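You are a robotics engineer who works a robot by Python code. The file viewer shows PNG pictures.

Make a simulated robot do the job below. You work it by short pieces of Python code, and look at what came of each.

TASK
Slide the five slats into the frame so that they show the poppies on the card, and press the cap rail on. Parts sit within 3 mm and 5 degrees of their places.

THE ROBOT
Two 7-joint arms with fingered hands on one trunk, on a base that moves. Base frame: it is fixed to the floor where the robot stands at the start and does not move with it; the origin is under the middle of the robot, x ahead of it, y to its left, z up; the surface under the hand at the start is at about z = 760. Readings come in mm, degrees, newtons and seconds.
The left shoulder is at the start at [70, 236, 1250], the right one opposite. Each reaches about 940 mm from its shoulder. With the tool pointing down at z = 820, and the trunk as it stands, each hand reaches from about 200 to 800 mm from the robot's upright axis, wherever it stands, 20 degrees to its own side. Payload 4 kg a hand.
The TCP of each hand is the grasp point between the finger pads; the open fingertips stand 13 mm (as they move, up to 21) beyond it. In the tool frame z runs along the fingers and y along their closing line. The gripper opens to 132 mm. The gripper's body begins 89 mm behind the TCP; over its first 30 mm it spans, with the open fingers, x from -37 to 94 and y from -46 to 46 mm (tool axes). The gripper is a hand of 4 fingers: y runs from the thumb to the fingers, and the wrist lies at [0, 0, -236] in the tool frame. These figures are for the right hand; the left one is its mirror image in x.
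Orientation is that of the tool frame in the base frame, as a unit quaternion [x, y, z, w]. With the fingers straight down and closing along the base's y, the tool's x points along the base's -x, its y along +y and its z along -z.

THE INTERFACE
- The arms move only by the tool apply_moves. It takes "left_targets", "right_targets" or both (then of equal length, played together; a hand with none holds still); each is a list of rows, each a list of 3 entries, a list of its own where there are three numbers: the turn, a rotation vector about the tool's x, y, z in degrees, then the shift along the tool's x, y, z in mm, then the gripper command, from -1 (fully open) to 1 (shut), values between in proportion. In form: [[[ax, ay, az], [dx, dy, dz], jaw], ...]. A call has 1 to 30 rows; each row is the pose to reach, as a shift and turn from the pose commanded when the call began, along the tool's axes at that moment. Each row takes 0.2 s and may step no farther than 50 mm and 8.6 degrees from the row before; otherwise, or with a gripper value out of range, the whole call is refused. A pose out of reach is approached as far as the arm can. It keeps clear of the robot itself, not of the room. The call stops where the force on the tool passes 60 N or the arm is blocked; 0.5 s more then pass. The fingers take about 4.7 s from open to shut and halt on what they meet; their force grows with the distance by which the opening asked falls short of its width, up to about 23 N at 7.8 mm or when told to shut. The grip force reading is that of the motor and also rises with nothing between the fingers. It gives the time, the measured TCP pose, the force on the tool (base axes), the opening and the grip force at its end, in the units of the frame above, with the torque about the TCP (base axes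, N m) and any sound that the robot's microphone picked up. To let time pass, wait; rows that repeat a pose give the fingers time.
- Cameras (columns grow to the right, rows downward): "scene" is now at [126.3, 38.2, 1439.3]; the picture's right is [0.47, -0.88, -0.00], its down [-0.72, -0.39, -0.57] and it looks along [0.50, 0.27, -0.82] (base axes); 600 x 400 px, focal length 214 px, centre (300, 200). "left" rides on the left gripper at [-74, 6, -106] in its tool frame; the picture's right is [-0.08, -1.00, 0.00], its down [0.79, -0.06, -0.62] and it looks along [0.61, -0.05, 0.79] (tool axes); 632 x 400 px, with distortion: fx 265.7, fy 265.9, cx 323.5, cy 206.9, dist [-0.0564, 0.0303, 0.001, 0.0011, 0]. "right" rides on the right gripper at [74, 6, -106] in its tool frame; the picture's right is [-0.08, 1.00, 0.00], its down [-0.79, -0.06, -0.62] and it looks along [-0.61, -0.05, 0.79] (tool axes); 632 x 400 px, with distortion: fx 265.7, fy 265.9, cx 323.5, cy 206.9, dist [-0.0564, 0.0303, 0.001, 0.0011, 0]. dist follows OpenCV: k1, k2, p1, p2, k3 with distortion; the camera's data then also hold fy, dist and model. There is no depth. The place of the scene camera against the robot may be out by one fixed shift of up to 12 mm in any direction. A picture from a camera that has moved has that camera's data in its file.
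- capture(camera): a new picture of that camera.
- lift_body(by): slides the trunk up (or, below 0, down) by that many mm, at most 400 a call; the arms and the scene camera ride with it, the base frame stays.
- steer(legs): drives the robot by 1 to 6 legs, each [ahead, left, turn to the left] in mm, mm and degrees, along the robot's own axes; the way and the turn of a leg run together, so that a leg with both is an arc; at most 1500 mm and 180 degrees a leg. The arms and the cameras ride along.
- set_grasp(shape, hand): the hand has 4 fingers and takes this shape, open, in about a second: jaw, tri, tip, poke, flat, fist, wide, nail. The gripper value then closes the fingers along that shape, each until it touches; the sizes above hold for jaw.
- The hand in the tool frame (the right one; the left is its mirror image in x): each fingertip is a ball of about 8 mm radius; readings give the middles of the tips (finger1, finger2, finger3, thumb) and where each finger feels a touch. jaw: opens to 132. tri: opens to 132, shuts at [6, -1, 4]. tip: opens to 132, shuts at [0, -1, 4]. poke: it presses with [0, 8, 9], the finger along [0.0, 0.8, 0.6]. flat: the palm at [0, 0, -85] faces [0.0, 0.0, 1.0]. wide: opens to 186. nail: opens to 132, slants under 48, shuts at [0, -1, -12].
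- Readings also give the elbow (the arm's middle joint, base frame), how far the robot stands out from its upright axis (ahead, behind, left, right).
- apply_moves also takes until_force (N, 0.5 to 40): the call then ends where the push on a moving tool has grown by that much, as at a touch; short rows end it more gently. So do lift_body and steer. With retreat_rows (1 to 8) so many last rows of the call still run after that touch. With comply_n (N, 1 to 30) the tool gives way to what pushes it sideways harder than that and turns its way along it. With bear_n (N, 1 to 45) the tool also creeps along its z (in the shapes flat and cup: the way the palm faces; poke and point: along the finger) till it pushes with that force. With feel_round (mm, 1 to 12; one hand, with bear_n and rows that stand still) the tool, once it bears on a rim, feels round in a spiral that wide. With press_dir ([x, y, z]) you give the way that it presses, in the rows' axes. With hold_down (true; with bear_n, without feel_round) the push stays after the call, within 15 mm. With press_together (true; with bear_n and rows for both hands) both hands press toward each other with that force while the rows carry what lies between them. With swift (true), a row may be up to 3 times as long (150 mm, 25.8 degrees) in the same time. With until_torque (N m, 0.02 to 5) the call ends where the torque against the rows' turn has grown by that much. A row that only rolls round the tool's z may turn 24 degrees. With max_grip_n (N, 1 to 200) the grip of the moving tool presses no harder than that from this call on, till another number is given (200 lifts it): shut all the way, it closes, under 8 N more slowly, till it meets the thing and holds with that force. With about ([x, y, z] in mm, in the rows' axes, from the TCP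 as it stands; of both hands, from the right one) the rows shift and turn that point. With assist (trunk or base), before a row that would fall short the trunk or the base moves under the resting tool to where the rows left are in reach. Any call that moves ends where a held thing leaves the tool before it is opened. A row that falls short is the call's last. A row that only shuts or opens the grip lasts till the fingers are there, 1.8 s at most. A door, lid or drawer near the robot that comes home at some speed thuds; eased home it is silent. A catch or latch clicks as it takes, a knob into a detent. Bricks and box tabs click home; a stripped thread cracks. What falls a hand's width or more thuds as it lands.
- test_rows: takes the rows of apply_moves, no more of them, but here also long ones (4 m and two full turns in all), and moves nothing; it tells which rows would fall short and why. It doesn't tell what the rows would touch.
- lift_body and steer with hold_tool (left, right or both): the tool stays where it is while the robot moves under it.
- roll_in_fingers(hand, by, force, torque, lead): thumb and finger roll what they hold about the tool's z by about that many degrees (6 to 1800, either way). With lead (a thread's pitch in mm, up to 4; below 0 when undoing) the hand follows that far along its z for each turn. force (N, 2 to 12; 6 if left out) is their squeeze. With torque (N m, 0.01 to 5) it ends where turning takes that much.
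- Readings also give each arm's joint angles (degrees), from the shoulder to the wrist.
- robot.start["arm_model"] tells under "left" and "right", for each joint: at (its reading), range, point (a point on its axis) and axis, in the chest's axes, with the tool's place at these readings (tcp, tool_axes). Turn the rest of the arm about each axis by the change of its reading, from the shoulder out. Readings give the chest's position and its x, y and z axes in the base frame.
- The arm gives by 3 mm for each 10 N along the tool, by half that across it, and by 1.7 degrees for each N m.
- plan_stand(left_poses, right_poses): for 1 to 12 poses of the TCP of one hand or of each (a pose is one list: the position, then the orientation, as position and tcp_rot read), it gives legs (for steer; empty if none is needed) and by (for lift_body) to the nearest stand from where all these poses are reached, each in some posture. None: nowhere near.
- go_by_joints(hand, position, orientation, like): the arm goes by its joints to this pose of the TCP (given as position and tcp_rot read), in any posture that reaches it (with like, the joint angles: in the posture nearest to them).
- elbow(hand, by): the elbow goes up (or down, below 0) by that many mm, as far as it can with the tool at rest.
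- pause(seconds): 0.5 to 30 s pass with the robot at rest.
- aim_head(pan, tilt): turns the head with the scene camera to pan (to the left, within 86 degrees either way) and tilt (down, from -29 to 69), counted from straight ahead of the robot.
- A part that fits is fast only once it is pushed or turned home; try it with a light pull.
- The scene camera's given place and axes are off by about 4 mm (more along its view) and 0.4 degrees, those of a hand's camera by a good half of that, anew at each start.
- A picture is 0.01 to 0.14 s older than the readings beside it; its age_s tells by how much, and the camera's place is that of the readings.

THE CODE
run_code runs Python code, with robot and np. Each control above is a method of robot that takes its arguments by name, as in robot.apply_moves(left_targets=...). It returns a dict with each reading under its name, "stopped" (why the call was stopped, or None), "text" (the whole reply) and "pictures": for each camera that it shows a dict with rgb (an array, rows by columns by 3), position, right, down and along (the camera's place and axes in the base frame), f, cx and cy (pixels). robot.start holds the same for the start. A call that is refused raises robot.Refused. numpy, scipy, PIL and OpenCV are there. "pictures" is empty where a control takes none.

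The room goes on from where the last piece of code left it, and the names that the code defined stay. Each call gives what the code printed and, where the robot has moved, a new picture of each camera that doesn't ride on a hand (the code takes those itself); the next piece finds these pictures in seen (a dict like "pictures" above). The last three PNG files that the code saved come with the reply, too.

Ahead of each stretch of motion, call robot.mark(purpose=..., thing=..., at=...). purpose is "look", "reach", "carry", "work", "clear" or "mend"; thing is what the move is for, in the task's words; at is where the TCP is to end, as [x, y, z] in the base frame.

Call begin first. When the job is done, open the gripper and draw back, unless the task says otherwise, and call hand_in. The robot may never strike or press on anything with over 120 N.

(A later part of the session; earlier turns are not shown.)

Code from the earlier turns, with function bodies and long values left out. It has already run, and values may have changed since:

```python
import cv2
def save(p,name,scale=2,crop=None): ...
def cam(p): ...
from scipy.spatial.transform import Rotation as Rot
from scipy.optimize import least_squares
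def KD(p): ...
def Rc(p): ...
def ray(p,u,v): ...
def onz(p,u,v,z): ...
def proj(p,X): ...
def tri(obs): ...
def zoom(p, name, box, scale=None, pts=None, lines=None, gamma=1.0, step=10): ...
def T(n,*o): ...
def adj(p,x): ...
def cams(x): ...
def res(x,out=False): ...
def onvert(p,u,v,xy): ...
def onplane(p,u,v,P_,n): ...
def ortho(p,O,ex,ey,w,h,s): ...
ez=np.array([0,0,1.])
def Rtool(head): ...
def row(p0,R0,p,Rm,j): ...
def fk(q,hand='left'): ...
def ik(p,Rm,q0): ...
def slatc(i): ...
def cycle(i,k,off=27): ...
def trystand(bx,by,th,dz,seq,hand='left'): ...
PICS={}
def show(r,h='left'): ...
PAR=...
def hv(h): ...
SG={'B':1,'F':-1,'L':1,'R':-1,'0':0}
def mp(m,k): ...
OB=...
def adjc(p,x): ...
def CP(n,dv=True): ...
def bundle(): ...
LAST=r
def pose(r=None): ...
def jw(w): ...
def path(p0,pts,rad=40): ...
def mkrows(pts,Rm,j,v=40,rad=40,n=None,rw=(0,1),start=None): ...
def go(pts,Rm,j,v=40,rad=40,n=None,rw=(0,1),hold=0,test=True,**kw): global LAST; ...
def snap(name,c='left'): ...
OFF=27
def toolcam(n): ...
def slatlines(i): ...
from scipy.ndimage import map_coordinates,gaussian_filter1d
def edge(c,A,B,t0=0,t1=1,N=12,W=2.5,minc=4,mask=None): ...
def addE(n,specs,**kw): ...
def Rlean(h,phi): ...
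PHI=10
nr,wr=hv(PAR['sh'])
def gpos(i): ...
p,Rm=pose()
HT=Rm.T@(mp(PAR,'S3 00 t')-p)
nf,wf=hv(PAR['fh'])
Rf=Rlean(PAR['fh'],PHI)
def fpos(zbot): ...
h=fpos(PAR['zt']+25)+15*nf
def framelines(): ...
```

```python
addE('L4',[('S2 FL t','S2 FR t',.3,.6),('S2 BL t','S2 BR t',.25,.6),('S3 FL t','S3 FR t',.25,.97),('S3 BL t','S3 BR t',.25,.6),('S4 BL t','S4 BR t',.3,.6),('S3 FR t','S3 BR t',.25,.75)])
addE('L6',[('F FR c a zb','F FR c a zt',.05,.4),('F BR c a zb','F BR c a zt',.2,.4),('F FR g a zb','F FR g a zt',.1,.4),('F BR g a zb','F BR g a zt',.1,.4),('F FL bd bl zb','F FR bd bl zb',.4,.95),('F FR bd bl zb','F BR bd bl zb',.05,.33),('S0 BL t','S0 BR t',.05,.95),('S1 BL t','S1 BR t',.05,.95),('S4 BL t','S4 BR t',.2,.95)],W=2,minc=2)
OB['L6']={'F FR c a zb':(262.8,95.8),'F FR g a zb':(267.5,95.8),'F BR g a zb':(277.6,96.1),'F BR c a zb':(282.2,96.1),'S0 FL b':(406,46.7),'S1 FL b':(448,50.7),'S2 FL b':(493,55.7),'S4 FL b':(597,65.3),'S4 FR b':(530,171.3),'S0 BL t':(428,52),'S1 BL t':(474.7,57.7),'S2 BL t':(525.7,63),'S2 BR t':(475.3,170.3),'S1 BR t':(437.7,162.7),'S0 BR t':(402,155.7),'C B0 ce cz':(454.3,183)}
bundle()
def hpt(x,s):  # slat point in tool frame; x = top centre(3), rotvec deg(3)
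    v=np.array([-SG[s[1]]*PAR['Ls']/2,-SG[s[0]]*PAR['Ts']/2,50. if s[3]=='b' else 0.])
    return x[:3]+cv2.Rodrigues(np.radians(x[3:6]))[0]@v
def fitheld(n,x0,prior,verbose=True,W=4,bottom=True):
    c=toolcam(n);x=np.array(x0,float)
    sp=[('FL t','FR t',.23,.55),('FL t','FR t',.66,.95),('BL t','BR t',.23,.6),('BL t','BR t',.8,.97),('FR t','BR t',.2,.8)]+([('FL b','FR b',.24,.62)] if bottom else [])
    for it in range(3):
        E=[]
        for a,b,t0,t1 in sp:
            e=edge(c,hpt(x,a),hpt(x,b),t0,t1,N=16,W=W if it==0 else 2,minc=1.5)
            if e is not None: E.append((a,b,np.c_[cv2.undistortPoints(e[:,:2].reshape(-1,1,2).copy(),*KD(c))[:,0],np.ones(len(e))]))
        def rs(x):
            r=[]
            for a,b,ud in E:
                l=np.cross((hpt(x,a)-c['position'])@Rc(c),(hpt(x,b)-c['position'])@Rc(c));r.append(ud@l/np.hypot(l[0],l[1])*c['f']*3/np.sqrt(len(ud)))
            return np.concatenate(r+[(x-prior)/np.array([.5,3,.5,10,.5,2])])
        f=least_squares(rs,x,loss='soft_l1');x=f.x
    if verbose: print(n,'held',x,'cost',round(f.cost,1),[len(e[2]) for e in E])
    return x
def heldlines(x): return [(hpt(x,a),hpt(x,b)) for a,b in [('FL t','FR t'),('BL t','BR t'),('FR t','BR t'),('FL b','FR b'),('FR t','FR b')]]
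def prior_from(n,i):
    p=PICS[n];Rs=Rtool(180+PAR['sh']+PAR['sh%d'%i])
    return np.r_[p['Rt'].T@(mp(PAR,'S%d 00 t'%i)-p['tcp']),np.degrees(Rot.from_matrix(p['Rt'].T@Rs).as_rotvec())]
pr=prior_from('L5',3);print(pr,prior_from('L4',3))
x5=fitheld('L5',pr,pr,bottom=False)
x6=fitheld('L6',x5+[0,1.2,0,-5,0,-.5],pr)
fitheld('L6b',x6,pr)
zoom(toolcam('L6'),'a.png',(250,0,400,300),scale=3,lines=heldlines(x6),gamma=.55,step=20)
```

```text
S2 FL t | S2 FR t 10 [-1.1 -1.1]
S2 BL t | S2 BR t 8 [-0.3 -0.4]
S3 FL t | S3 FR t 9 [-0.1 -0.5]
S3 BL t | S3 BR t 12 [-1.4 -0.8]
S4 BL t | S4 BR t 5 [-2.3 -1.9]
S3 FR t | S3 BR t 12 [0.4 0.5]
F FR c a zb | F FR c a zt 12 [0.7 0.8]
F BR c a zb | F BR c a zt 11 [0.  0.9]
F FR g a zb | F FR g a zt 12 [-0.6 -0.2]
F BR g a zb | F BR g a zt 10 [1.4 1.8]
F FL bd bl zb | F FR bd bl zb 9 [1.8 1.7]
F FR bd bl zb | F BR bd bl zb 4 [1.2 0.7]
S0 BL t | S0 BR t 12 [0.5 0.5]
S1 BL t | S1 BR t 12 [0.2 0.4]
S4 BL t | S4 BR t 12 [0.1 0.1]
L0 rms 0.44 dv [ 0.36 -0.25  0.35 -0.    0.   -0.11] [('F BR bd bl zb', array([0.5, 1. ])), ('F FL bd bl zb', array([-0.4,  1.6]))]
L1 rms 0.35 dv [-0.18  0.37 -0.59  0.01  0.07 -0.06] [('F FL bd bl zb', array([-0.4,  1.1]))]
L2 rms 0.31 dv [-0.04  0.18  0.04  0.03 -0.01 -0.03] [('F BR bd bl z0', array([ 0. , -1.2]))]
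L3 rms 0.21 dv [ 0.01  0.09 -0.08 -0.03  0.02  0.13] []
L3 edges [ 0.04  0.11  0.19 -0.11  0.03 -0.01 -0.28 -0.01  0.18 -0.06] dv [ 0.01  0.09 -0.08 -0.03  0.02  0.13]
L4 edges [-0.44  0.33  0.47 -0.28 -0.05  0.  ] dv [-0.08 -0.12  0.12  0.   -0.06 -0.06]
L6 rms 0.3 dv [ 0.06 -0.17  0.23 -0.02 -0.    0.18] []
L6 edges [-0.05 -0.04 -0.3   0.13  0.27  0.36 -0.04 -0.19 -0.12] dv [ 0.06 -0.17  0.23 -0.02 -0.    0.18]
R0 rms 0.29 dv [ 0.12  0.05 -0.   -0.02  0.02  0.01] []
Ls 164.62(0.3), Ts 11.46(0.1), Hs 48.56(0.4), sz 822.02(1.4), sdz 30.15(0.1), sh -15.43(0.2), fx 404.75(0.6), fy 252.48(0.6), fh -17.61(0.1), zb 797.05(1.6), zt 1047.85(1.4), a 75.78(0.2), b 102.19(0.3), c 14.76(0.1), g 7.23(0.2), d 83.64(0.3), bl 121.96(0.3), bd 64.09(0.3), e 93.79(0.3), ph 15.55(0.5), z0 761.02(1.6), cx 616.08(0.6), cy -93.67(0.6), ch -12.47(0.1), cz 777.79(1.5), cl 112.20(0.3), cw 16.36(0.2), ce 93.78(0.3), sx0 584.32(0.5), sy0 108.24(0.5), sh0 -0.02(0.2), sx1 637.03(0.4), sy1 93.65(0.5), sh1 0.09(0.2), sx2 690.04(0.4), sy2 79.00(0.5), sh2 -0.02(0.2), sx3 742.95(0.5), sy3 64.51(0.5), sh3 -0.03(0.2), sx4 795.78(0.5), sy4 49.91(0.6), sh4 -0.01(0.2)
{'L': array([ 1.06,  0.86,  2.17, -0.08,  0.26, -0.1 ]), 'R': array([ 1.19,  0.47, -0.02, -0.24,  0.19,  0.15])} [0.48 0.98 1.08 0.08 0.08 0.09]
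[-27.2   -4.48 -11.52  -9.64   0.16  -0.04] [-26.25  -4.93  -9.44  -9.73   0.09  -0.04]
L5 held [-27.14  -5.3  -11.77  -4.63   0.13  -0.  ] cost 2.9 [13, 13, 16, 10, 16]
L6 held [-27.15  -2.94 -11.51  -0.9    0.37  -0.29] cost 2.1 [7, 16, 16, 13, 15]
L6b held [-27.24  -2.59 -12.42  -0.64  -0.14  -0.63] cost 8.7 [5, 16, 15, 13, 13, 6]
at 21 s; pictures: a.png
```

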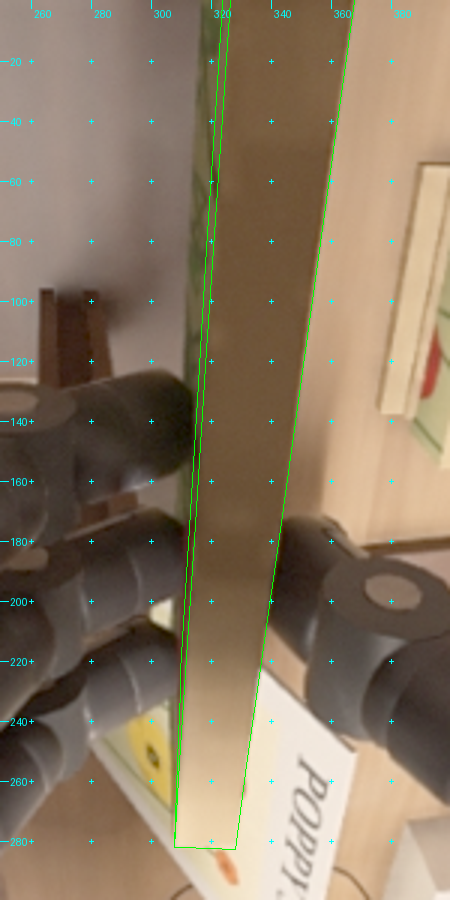

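```python
def scan_tilt(n,x,t0=.24,t1=.6):
    c=toolcam(n);img=c['rgb'].astype(float);A=np.arange(-13,2,.1);V=[]
    for a in A:
        y=x.copy();y[3]=a;q=proj(c,[hpt(y,'FL b')*(1-t)+hpt(y,'FR b')*t for t in np.linspace(t0,t1,80)])
        V.append([map_coordinates(img[...,k],[q[:,1],q[:,0]],order=1,mode='nearest').mean() for k in range(3)])
    g=np.linalg.norm(gaussian_filter1d(np.array(V),2,axis=0,order=1),axis=1)
    pk=[(round(A[i],1),round(g[i],1)) for i in range(1,len(A)-1) if g[i]>g[i-1] and g[i]>=g[i+1] and g[i]>.5]
    print('tilt peaks',[(float(a),float(b)) for a,b in pk]);return max(pk,key=lambda t:t[1])[0]
for n in ('L6','L6b'):
    x=x6.copy();x[3]=scan_tilt(n,x6);x=fitheld(n,x,pr,W=2.5)
XH=x
zoom(toolcam('L6b'),'a.png',(250,0,400,300),scale=3,lines=heldlines(XH),gamma=.55,step=20)
def inframe(n,x,dv=False):
    p=PICS[n];nf,wf=hv(PAR['fh']);o=np.array([PAR['fx'],PAR['fy'],PAR['zt']])
    for s in ('0L b','0R b','0L t','0R t'):
        v=hpt(x,s)
        if dv: 
            tc=toolcam(n);c=CP(n);X_=c['position']+Rc(c)@(Rc(tc).T@(v-tc['position']))-o
        else: X_=p['tcp']+p['Rt']@v-o
        print('  ',s,'n %.1f w %.1f z %.1f'%(X_@nf,X_@wf-SG[s[1]]*PAR['Ls']/2,X_[2]),end=';')
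    print()
inframe('L6',XH);inframe('L6',XH,True)
```

```text
tilt peaks [(-4.3, 3.9), (-1.5, 0.8), (-0.9, 1.0), (0.5, 0.6)]
L6 held [-27.18  -2.95 -11.62  -4.35   0.33  -0.3 ] cost 2.7 [7, 16, 16, 14, 14, 12]
tilt peaks [(-4.3, 3.9), (-1.5, 0.8), (-0.9, 1.0), (0.4, 0.6)]
L6b held [-27.18  -2.95 -11.63  -4.34   0.33  -0.3 ] cost 2.4 [7, 16, 16, 14, 14, 12]
   0L b n 19.6 w -0.2 z 25.9;   0R b n 20.9 w -0.2 z 27.5;   0L t n 14.6 w 0.3 z 75.7;   0R t n 15.9 w 0.3 z 77.2;
   0L b n 20.1 w -0.2 z 25.7;   0R b n 21.0 w -0.2 z 27.2;   0L t n 15.0 w 0.2 z 75.4;   0R t n 15.9 w 0.2 z 76.9;
at 21 s; pictures: a.png
```

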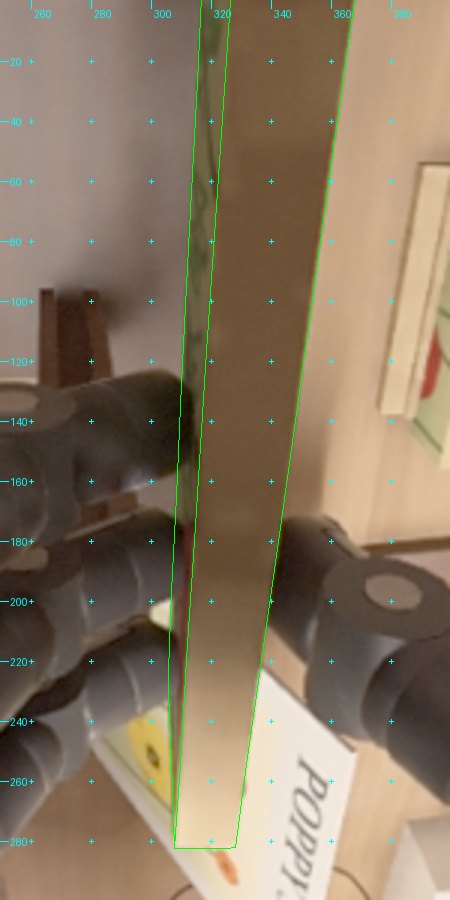

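```python
def aim(x,zbot,dn=0,dw=0):
    nf,wf=hv(PAR['fh']);Rm=Rtool(180+PAR['fh'])@cv2.Rodrigues(np.radians(x[3:6]))[0].T
    return np.array([PAR['fx'],PAR['fy'],zbot])+dn*nf+dw*wf-Rm@hpt(x,'00 b'),Rm
xa=XH.copy();xa[3]=-3.3;xa[4]=.2
pa,Ra_=aim(xa,PAR['zt']+4)
p0,R0=pose();print(robot.test_rows(left_targets=[row(p0,R0,pa-k*ez,Ra_,1) for k in (0,60,120,180,255)])['text'])
go([pa+10*ez,pa],Ra_,1,v=8,rad=10,rw=(0,.8))
def look(n,x,pr,scan=True):
    snap(n);x=x.copy()
    if scan: x[3]=scan_tilt(n,x)
    x=fitheld(n,x,pr,W=2.5,bottom=scan);inframe(n,x)
    p=PICS[n];hl=[(p['tcp']+p['Rt']@a,p['tcp']+p['Rt']@b) for a,b in heldlines(x)]
    zoom(CP(n),'a.png',(200,0,440,300),scale=3,lines=framelines()+hl,gamma=.55,step=20);zoom(CP(n),'b.png',(200,0,440,300),scale=3,gamma=.5,step=20)
    return x
XH=look('L7',XH,pr)
```

```text
every row is in reach
left fingertips at the last pose, as now bent (base frame): [[391.0, 254.0, 828.0], [384.0, 232.0, 828.0], [377.0, 210.0, 828.0], [408.0, 224.0, 832.0]]
7 rows; aim [ 394.25  227.36 1089.98]
t 22.3 stop None pos [393.9, 228.4, 1090.2] q [-0.587, 0.809, -0.022, 0.019] F [-0.9, -0.1, -0.6] M [0.0, -0.01, 0.0] w 6.5 gf 11.9
  joints [72.8, 121.5, -91.2, 141.3, -69.8, -8.0, -73.8] elbow [145.3, 376.3, 1490.8] chest [74.5, -173.2, 1445.5]
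  > left_touch: [[-23.0, 5.1, 6.3], [-0.4, 5.1, 6.1], [23.6, 5.4, 6.0], [0.0, -6.6, 2.9]]
  > left joints allow a turn about the tool's z of: [90.0, -240.0]
tilt peaks [(-11.6, 1.7), (-4.6, 4.7), (-2.0, 0.9), (-1.3, 1.1), (-0.0, 1.7)]
L7 held [-27.17  -2.67 -11.67  -4.32   0.1   -0.3 ] cost 1.7 [9, 15, 13, 9, 16, 14]
   0L b n -1.5 w 1.0 z 4.6;   0R b n -2.0 w 1.0 z 4.0;   0L t n -0.6 w 0.9 z 54.5;   0R t n -1.1 w 0.9 z 54.0;
at 22 s; pictures: scene, a.png, b.png
```

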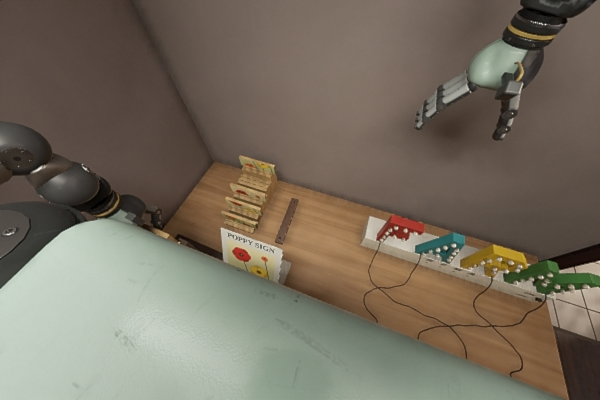

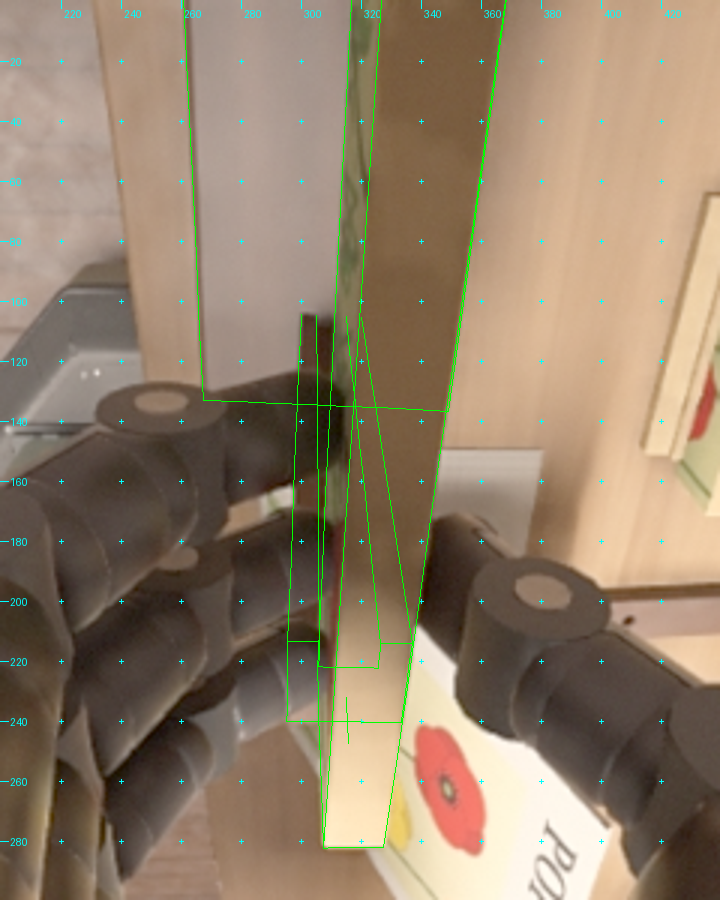

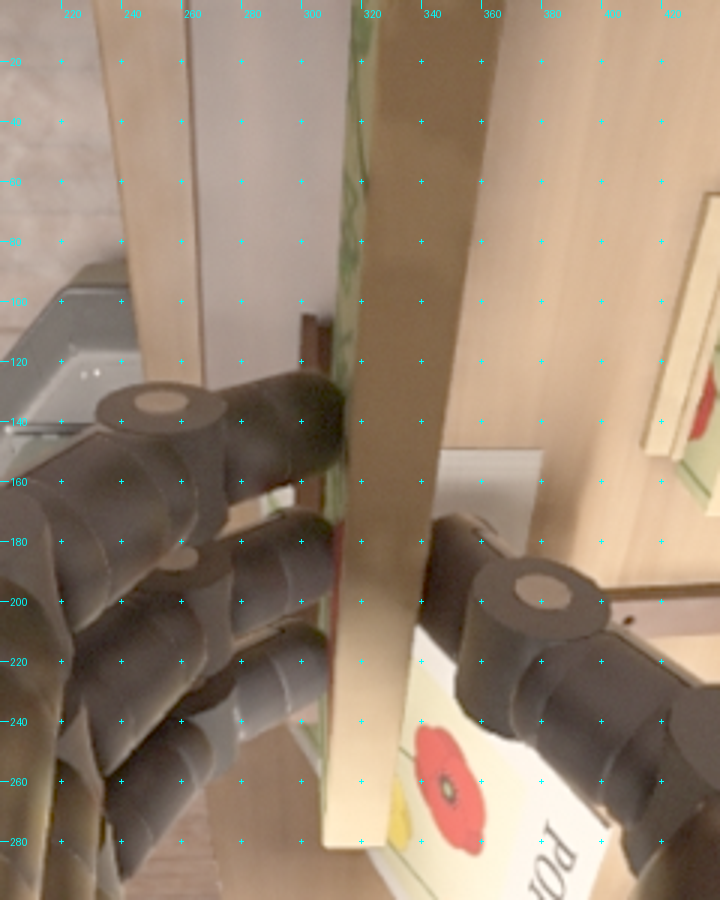

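```python
pa,Ra_=aim(XH,PAR['zt']+3,dn=.3)
robot.mark(purpose='carry',thing='bottom slat (grass)',at=aim(XH,PAR['zb'])[0].tolist())
go([pa,pa-17*ez],Ra_,1,v=3,rad=1,rw=(0,.15),until_force=3)
XH=look('L8',XH,pr)
```

```text
9 rows; aim [ 395.    227.1  1071.96]
t 24.4 stop None pos [395.0, 227.0, 1072.1] q [-0.588, 0.808, -0.029, 0.023] F [-0.5, 0.9, -0.5] M [0.01, -0.01, 0.0] w 6.5 gf 12.0
  joints [72.2, 120.9, -95.5, 140.0, -65.2, -11.0, -76.0] elbow [144.5, 374.4, 1491.3] chest [74.5, -173.1, 1445.5]
  > left_touch: [[-22.5, 5.2, 6.0], [0.4, 5.4, 6.4], [23.1, 5.2, 6.3], [-0.3, -6.6, 2.8]]
  > left joints allow a turn about the tool's z of: [90.0, -250.0]
tilt peaks [(-7.1, 0.6), (-6.3, 0.6), (-4.2, 3.5), (-1.6, 0.9), (-0.9, 1.0), (0.2, 0.7)]
L8 held [-27.16  -2.63 -11.78  -4.17   0.18  -0.25] cost 2.3 [6, 15, 16, 10, 16, 13]
   0L b n 0.5 w -0.1 z -13.7;   0R b n 0.3 w -0.1 z -13.7;   0L t n 0.4 w -0.1 z 36.3;   0R t n 0.2 w -0.1 z 36.3;
at 24 s; pictures: scene, a.png, b.png
```

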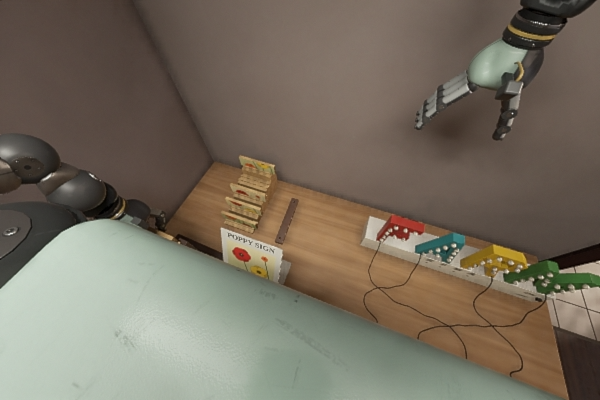

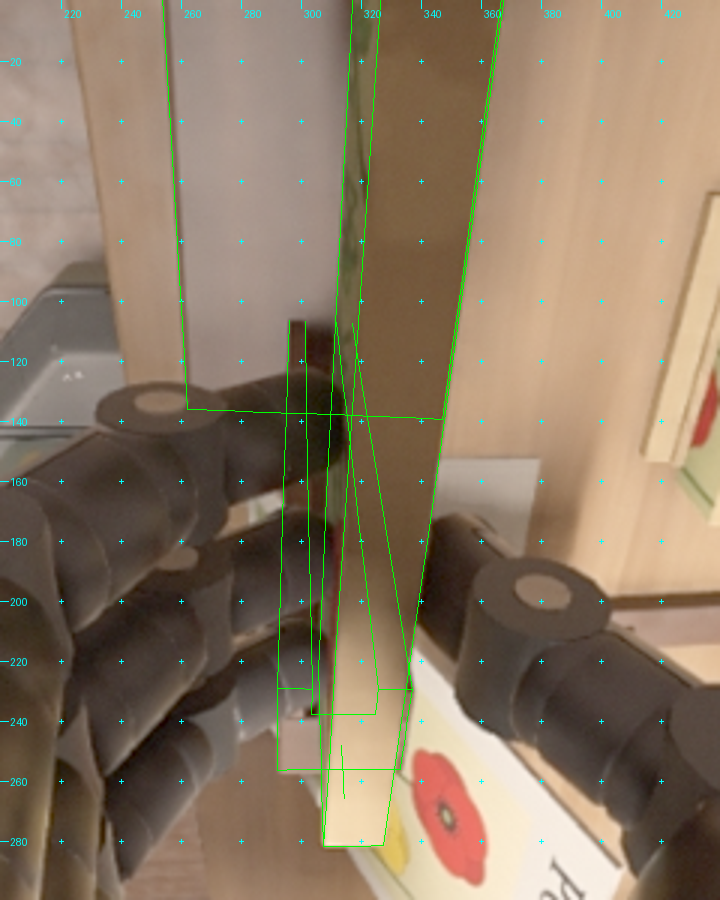

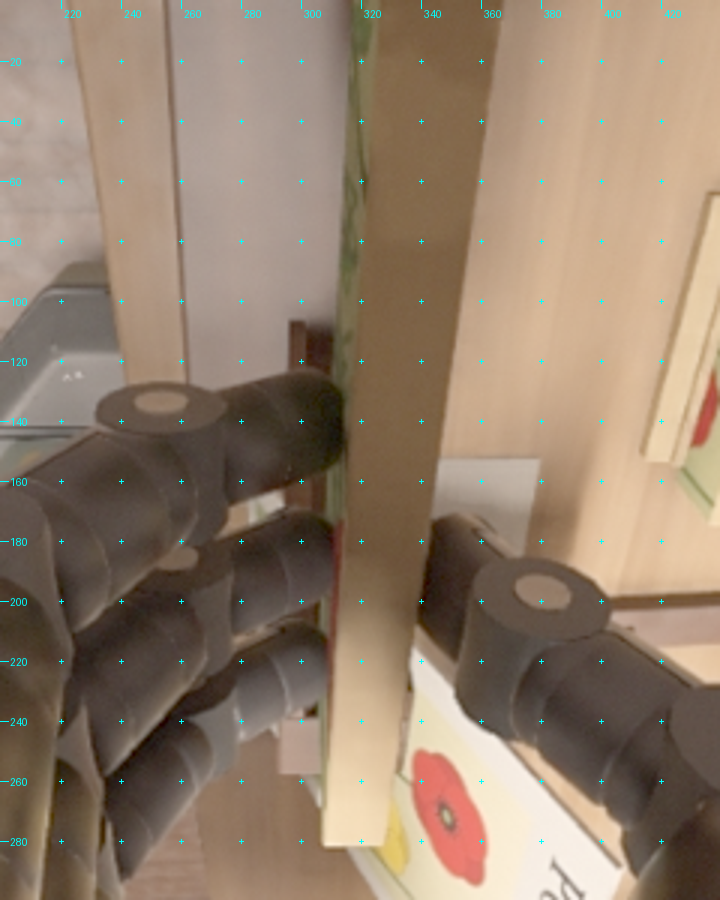

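```python
def godown(pb,Rm,fine=6,uf=4,step=12):
    global LAST
    p0,R0=pose();D=np.linalg.norm(pb-p0);n=max(1,int(np.ceil((D-fine)/step)))
    ss=np.r_[np.linspace(0,D-fine,n+1)[1:],np.linspace(D-fine,D,5)[1:]]/D
    rows=[row(p0,R0,p0+(pb-p0)*s,Rm,1) for s in ss]
    t=robot.test_rows(left_targets=rows)['text']
    if 'every row is in reach' not in t: print('NOT RUN',t);return
    LAST=robot.apply_moves(left_targets=rows,until_force=uf);print('aim',pb);show(LAST)
pb,Rb_=aim(XH,PAR['zb']-2,dn=.3)
godown(pb,Rb_)
XH=look('L9',XH,pr,scan=False)
```

```text
aim [395.04 227.11 833.01]
t 35.2 stop stopped in row 24 (left hand): the force on the tool changed by as much as was asked; the commanded pose now lies on the row's line, as far along as the tool got pos [393.1, 227.2, 835.3] q [-0.588, 0.808, -0.029, 0.021] F [-1.1, 0.4, 0.6] M [0.03, 0.04, 0.03] w 8.0 gf 12.4
  joints [59.9, 86.3, -131.7, 110.1, -15.1, -21.6, -83.9] elbow [327.4, 358.0, 1404.7] chest [75.0, -172.9, 1444.6]
  > left_touch: [[-23.3, 5.2, 6.2], [0.4, 4.6, 5.7], [22.9, 4.9, 6.1], [-0.2, -7.8, 2.4]]
  > left joints allow a turn about the tool's z of: [90.0, -250.0]
  > stopped in row 24 (left hand): the force on the tool changed by as much as was asked; the commanded pose now lies on the row's line, as far along as the tool got
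L9 held [-27.39  -2.81 -11.22 -16.24  -0.65  -1.21] cost 11.4 [11, 8, 3, 6, 5]
   0L b n -13.0 w 0.2 z -249.0;   0R b n -10.6 w 0.2 z -251.1;   0L t n -2.5 w -0.2 z -200.1;   0R t n -0.1 w -0.2 z -202.2;
at 35 s; pictures: scene, a.png, b.png
```

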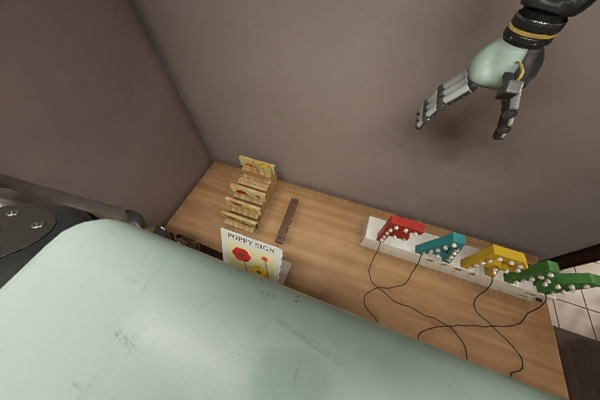

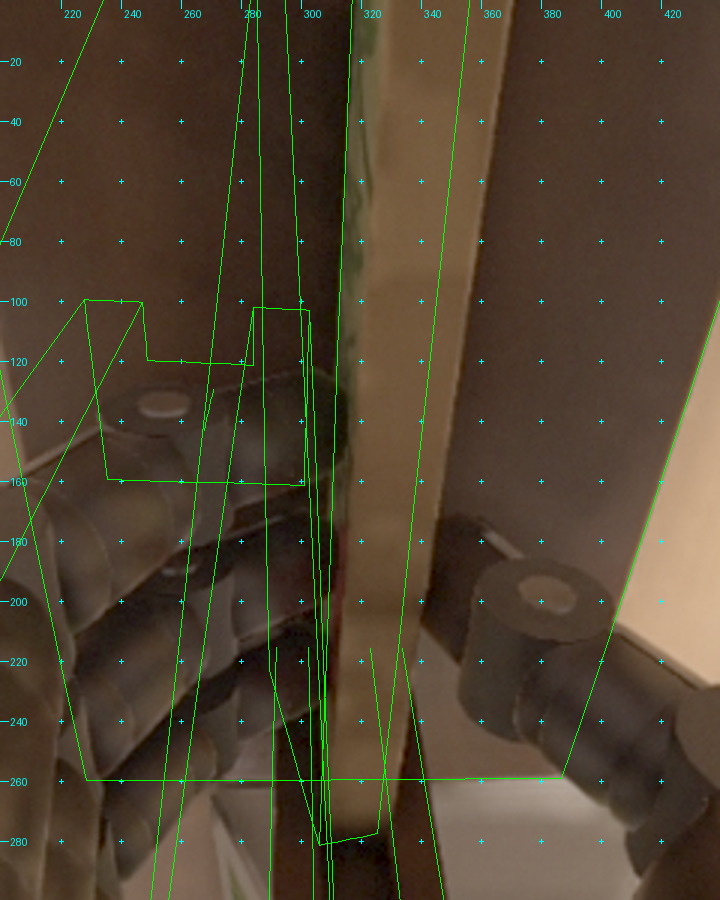

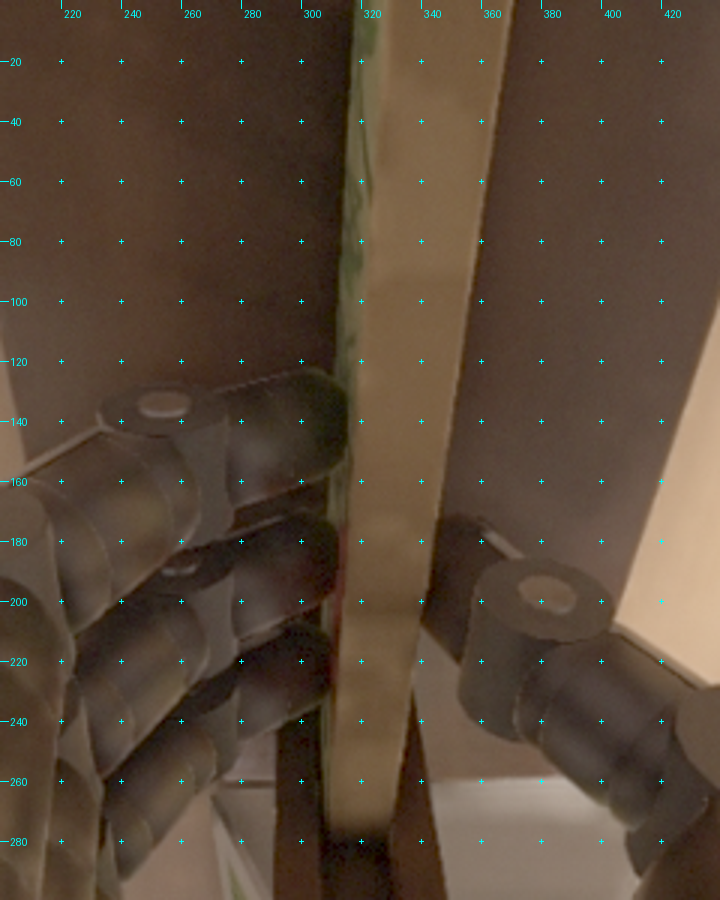

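```python
ZT=[LAST['left_position'][2]]
def release(thing):
    p,Rm=pose();robot.mark(purpose='clear',thing=thing,at=(p+45*ez).tolist())
    global LAST
    LAST=robot.apply_moves(left_targets=[[[0,0,0],[0,0,0],jw(22)]]);show(LAST)
release('bottom slat (grass)')
snap('L10');zoom(CP('L10'),'b.png',(200,0,440,400),scale=2,gamma=.5,step=20)
nf,wf=hv(PAR['fh']);nr,wr=hv(PAR['sh']);Rp=Rlean(PAR['sh'],PHI);MID=np.array([0,-1.2,4.5])
def gpos(i): return mp(PAR,'S%d 00 t'%i)-OFF*wr-15.5*ez-Rp@MID
g=gpos(0);p,Rm=pose()
robot.mark(purpose='reach',thing='second slat',at=g.tolist())
go([p+60*ez,p+65*ez+130*nf,g+85*ez-6*nr,g+28*ez-3*nr],Rp,jw(22),v=30,rad=[30,50,40],rw=(.4,.9))
snap('L11');zoom(CP('L11'),'a.png',(90,0,600,400),scale=2,lines=sum([slatlines(i) for i in (0,1,2)],[]),gamma=.7,step=20)
```

```text
t 37.2 stop None pos [396.3, 228.0, 833.7] q [-0.588, 0.808, -0.029, 0.023] F [0.2, -0.7, -0.1] M [0.02, -0.02, -0.03] w 23.4 gf 0.1
  joints [59.8, 86.2, -131.7, 109.7, -14.9, -21.2, -84.0] elbow [327.4, 358.0, 1404.7] chest [75.2, -173.8, 1445.0]
  > left_mean force: [-0.62, 0.69, 0.28]
  > left joints allow a turn about the tool's z of: [90.0, -250.0]
14 rows; aim [572.35  83.53 838.75]
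t 40.5 stop None pos [570.3, 82.1, 840.0] q [-0.603, 0.793, -0.069, 0.054] F [-0.1, -0.3, 0.2] M [-0.01, 0.01, 0.0] w 23.4 gf 0.1
  joints [59.2, 65.0, -109.2, 99.8, -34.6, -24.5, -64.5] elbow [423.1, 284.4, 1346.0] chest [76.6, -173.8, 1444.8]
  > left joints allow a turn about the tool's z of: [120.0, -250.0]
at 40 s; pictures: scene, b.png, a.png
```

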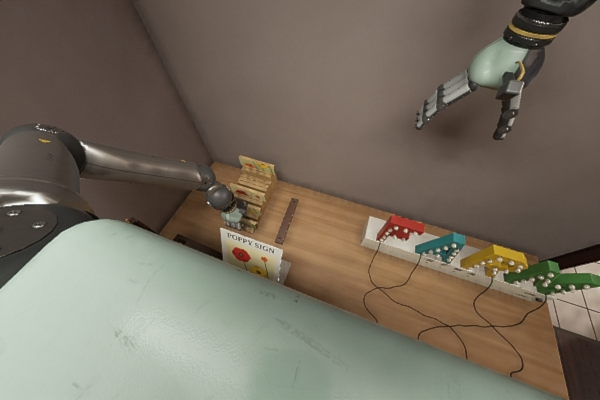

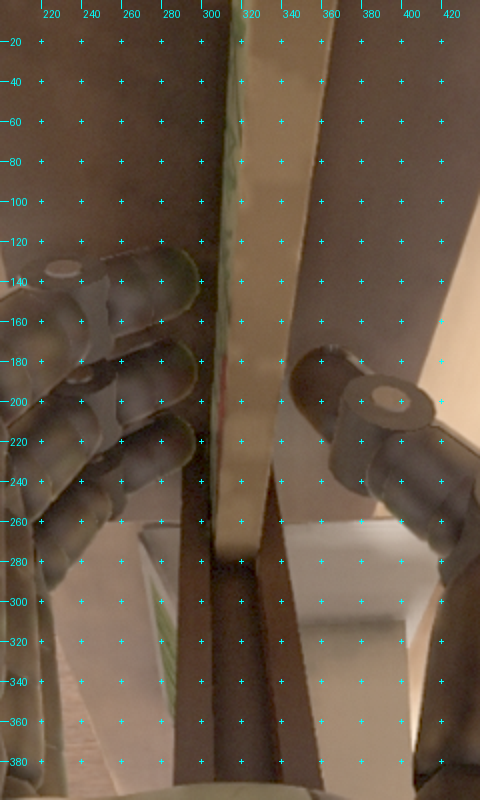

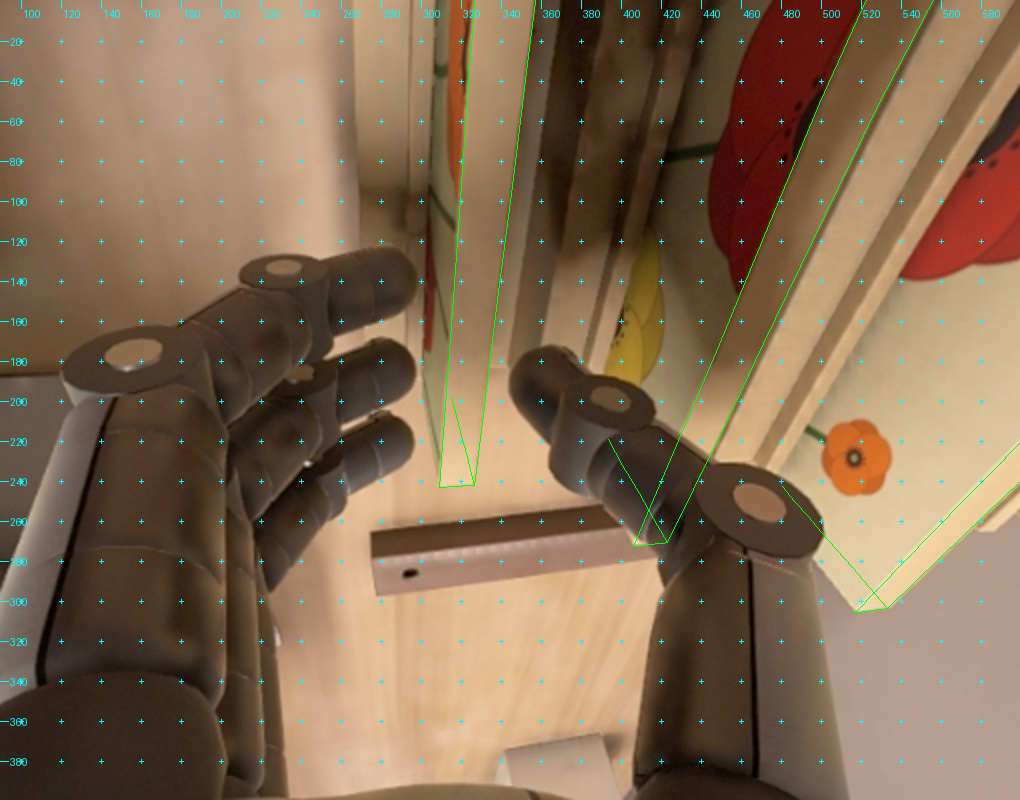

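```python
def grab(i,n):
    g=gpos(i)
    r=go([g],Rp,jw(22),v=8,until_force=4)
    if r is None or r['stopped']: return
    p,Rm=pose();e=(g-p)@nr
    go([p+(e*nr if abs(e)>1 else 1e-6*nr)],None,1,n=1,hold=3,max_grip_n=12)
    snap(n);zoom(CP(n),'a.png',(200,0,520,330),scale=3,lines=slatlines(i),gamma=.7,step=20)
    pr=prior_from(n,i);print('prior',pr);fitheld(n,pr,pr,bottom=False);return pr
pr=grab(0,'L12')
```

```text
7 rows; aim [575.25  82.73 810.75]
t 42.3 stop None pos [576.2, 84.2, 810.2] q [-0.603, 0.793, -0.069, 0.054] F [0.4, 0.1, 0.7] M [-0.03, 0.0, 0.01] w 23.4 gf 0.1
  joints [56.3, 61.6, -109.6, 93.9, -31.0, -22.9, -66.2] elbow [425.8, 272.7, 1328.8] chest [76.7, -173.8, 1444.8]
  > left joints allow a turn about the tool's z of: [120.0, -360.0]
4 rows; aim [576.2  84.2 810.2]
t 44.3 stop None pos [575.8, 83.4, 810.8] q [-0.604, 0.793, -0.071, 0.051] F [-0.8, 0.7, 0.1] M [0.04, 0.03, 0.03] w 10.1 gf 12.2
  joints [56.2, 61.7, -109.6, 93.8, -30.8, -22.3, -66.4] elbow [428.8, 273.2, 1329.5] chest [76.4, -173.7, 1444.8]
  > left_mean force: [-0.28, 0.17, 0.24]
  > left_touch: [[-23.3, 6.1, 6.1], [-0.9, 5.6, 6.2], [22.8, 6.1, 5.6], [0.5, -6.5, 2.5]]
  > left joints allow a turn about the tool's z of: [120.0, -360.0]
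prior [-26.16  -3.56 -10.9  -10.02  -0.28   0.05]
L12 held [-26.02  -2.67 -11.87  -2.76  -0.09   0.06] cost 3.9 [11, 14, 15, 11, 16]
at 44 s; pictures: scene, a.png
```

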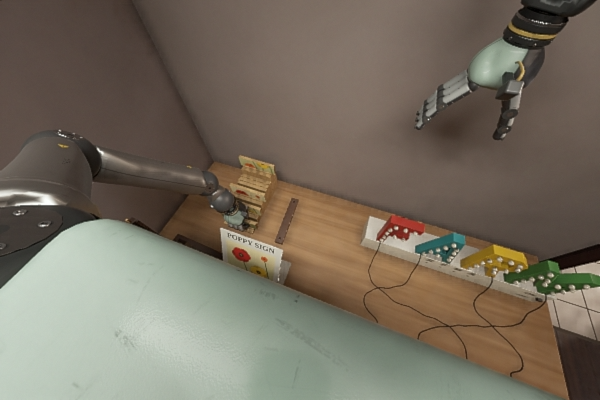

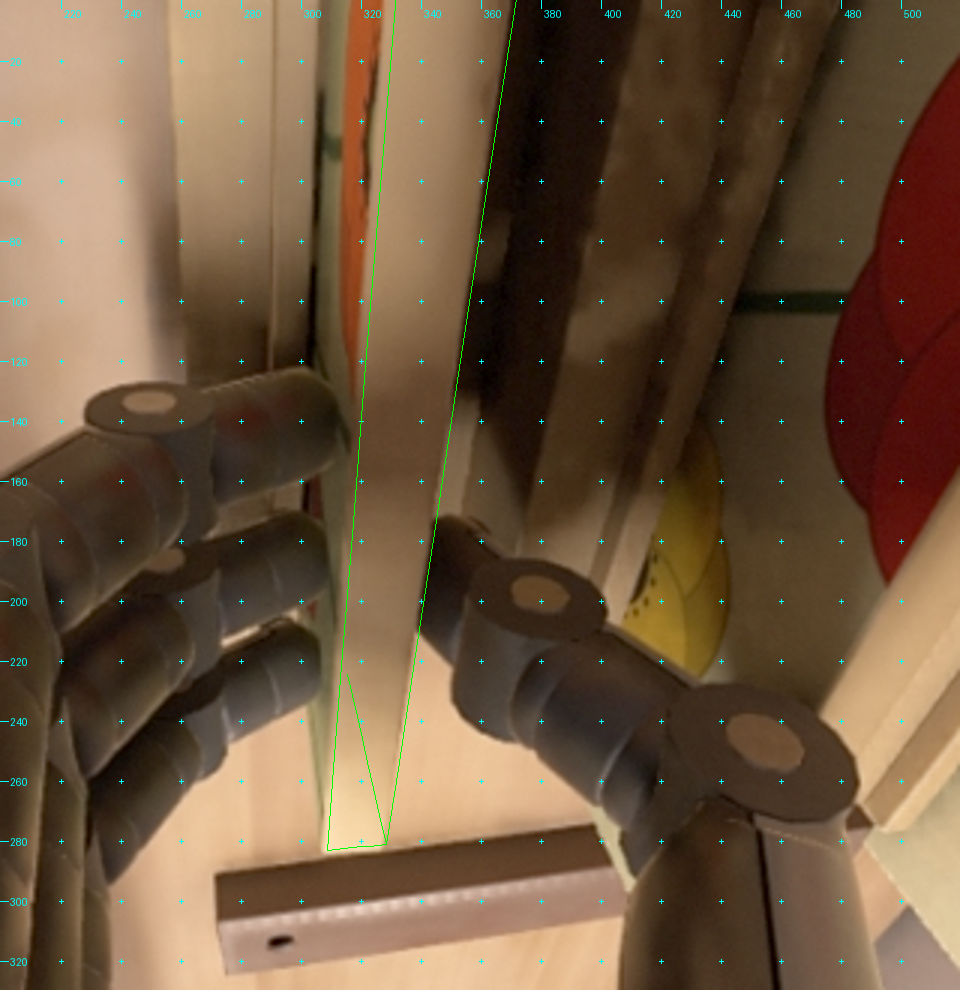

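```python
def carry(pr,k,thing,tilt=-4.5):
    xa=pr.copy();xa[1]=-2.2;xa[3]=tilt;xa[5]=-.1
    h,Rh=aim(xa,PAR['zt']+7,dn=.3);p,Rm=pose()
    robot.mark(purpose='carry',thing=thing,at=aim(xa,PAR['zb']+50*k)[0].tolist())
    up=max(100,0.7*(h[2]-p[2]))
    r=go([p+up*ez-3*nr,h+110*nf+22*ez,h+20*ez,h],Rh,1,v=36,rad=[60,80,25],rw=(.15,.85))
    return xa
xa=carry(pr,1,'second slat')
XH=look('L13',xa,pr)
```

```text
16 rows; aim [ 395.79  227.83 1093.94]
t 48.0 stop None pos [395.2, 228.0, 1093.7] q [-0.588, 0.808, -0.032, 0.023] F [0.0, 0.3, -1.1] M [-0.02, 0.03, -0.03] w 10.0 gf 12.2
  joints [69.0, 122.8, -88.7, 141.8, -66.4, -7.1, -74.3] elbow [142.2, 371.5, 1505.3] chest [75.0, -173.3, 1445.3]
  > left_touch: [[-23.0, 6.3, 5.2], [0.8, 6.0, 5.0], [23.1, 5.6, 5.2], [-0.6, -5.6, 2.7]]
  > left joints allow a turn about the tool's z of: [90.0, -240.0]
tilt peaks [(-12.7, 1.1), (-9.6, 1.9), (-8.7, 6.4), (-3.9, 6.9), (-2.0, 1.7), (-0.0, 1.8), (1.0, 1.0)]
L13 held [-26.15  -2.83 -11.77  -4.52  -0.32  -0.33] cost 7.7 [3, 16, 15, 9, 11]
   0L b n 0.3 w 0.2 z 8.2;   0R b n 0.4 w 0.2 z 7.4;   0L t n 0.3 w -0.1 z 58.2;   0R t n 0.4 w -0.1 z 57.4;
at 48 s; pictures: scene, a.png, b.png
```

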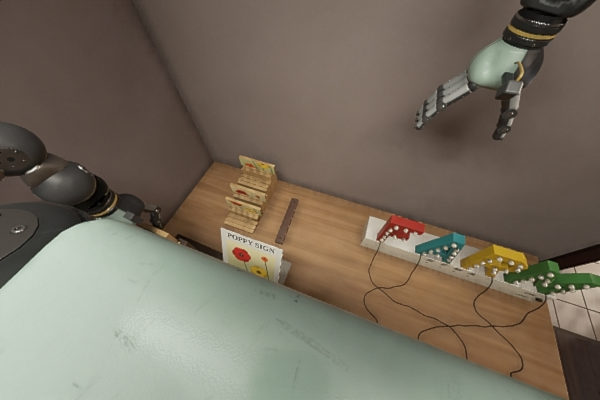

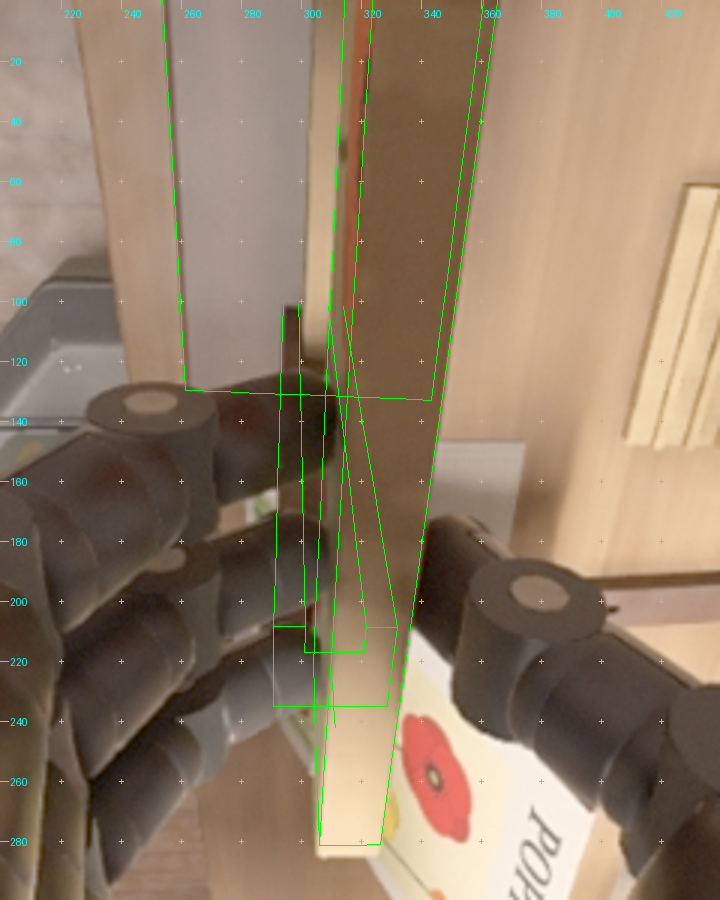

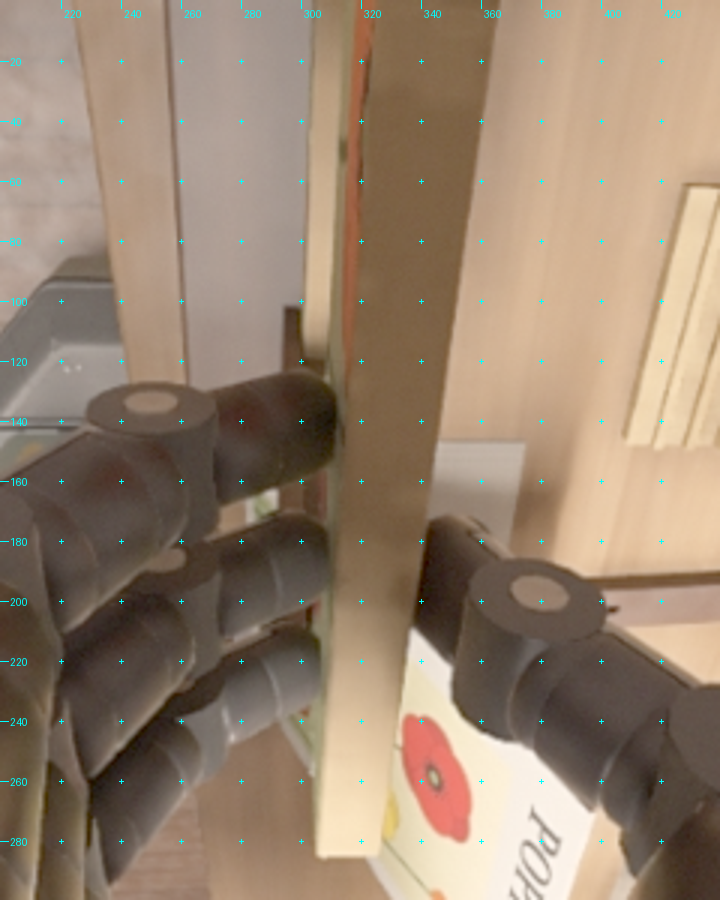

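```python
def fitheld(n,x0,prior,verbose=True,W=4,bottom=True):
    c=toolcam(n);x=np.array(x0,float)
    piv=np.array([0,-1,4.5]);ps=cv2.Rodrigues(np.radians(prior[3:6]))[0].T@(piv-prior[:3])
    sp=[('FL t','FR t',.23,.55),('FL t','FR t',.66,.95),('BL t','BR t',.23,.6),('BL t','BR t',.8,.97),('FR t','BR t',.2,.8)]+([('FL b','FR b',.24,.62)] if bottom else [])
    for it in range(3):
        E=[]
        for a,b,t0,t1 in sp:
            e=edge(c,hpt(x,a),hpt(x,b),t0,t1,N=20,W=(8 if a=='FR t' else W) if it==0 else 2,minc=1.5)
            if e is not None: E.append((a,b,np.c_[cv2.undistortPoints(e[:,:2].reshape(-1,1,2).copy(),*KD(c))[:,0],np.ones(len(e))]))
        def rs(x):
            r=[]
            for a,b,ud in E:
                l=np.cross((hpt(x,a)-c['position'])@Rc(c),(hpt(x,b)-c['position'])@Rc(c));e=ud@l/np.hypot(l[0],l[1])*c['f']
                r.append([e.mean()*4] if a=='FR t' else e*(1.5 if a=='FL t' else 3)/np.sqrt(len(ud)))
            d=x[:3]+cv2.Rodrigues(np.radians(x[3:6]))[0]@ps-piv
            return np.concatenate(r+[d/np.array([.3,3,.5]),(x[3:]-np.r_[x0[3],prior[4:]])/np.array([3,2,2])])
        f=least_squares(rs,x,loss='soft_l1');x=f.x
    if verbose: print(n,'held',x,'cost',round(f.cost,1),[(e[0],len(e[2])) for e in E])
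    return x
fitheld('L12',pr,pr,bottom=False)
XH=fitheld('L13',XH,pr,W=2.5);inframe('L13',XH)
XH=look('L13b',XH,pr)
```

```text
L12 held [-26.23  -2.81 -11.59  -5.73   0.21   0.1 ] cost 3.3 [('FL t', 15), ('FL t', 17), ('BL t', 20), ('BL t', 13), ('FR t', 20)]
L13 held [-26.76  -3.05 -10.93  -4.94   2.33   0.12] cost 4.9 [('FL t', 12), ('FL t', 19), ('BL t', 19), ('BL t', 11), ('FR t', 20), ('FL b', 13)]
   0L b n 1.0 w -1.6 z 3.6;   0R b n -0.5 w -1.4 z 10.4;   0L t n 1.3 w 0.5 z 53.6;   0R t n -0.1 w 0.6 z 60.3;
tilt peaks [(-10.7, 1.8), (-9.7, 6.1), (-4.9, 6.6), (-3.0, 1.5), (-1.1, 1.5), (-0.1, 0.8)]
L13b held [-26.76  -3.04 -10.9   -4.94   2.36   0.15] cost 4.1 [('FL t', 13), ('FL t', 19), ('BL t', 18), ('BL t', 10), ('FR t', 20), ('FL b', 13)]
   0L b n 1.0 w -1.6 z 3.6;   0R b n -0.5 w -1.5 z 10.4;   0L t n 1.4 w 0.5 z 53.5;   0R t n -0.2 w 0.6 z 60.3;
at 48 s; pictures: a.png, b.png
```

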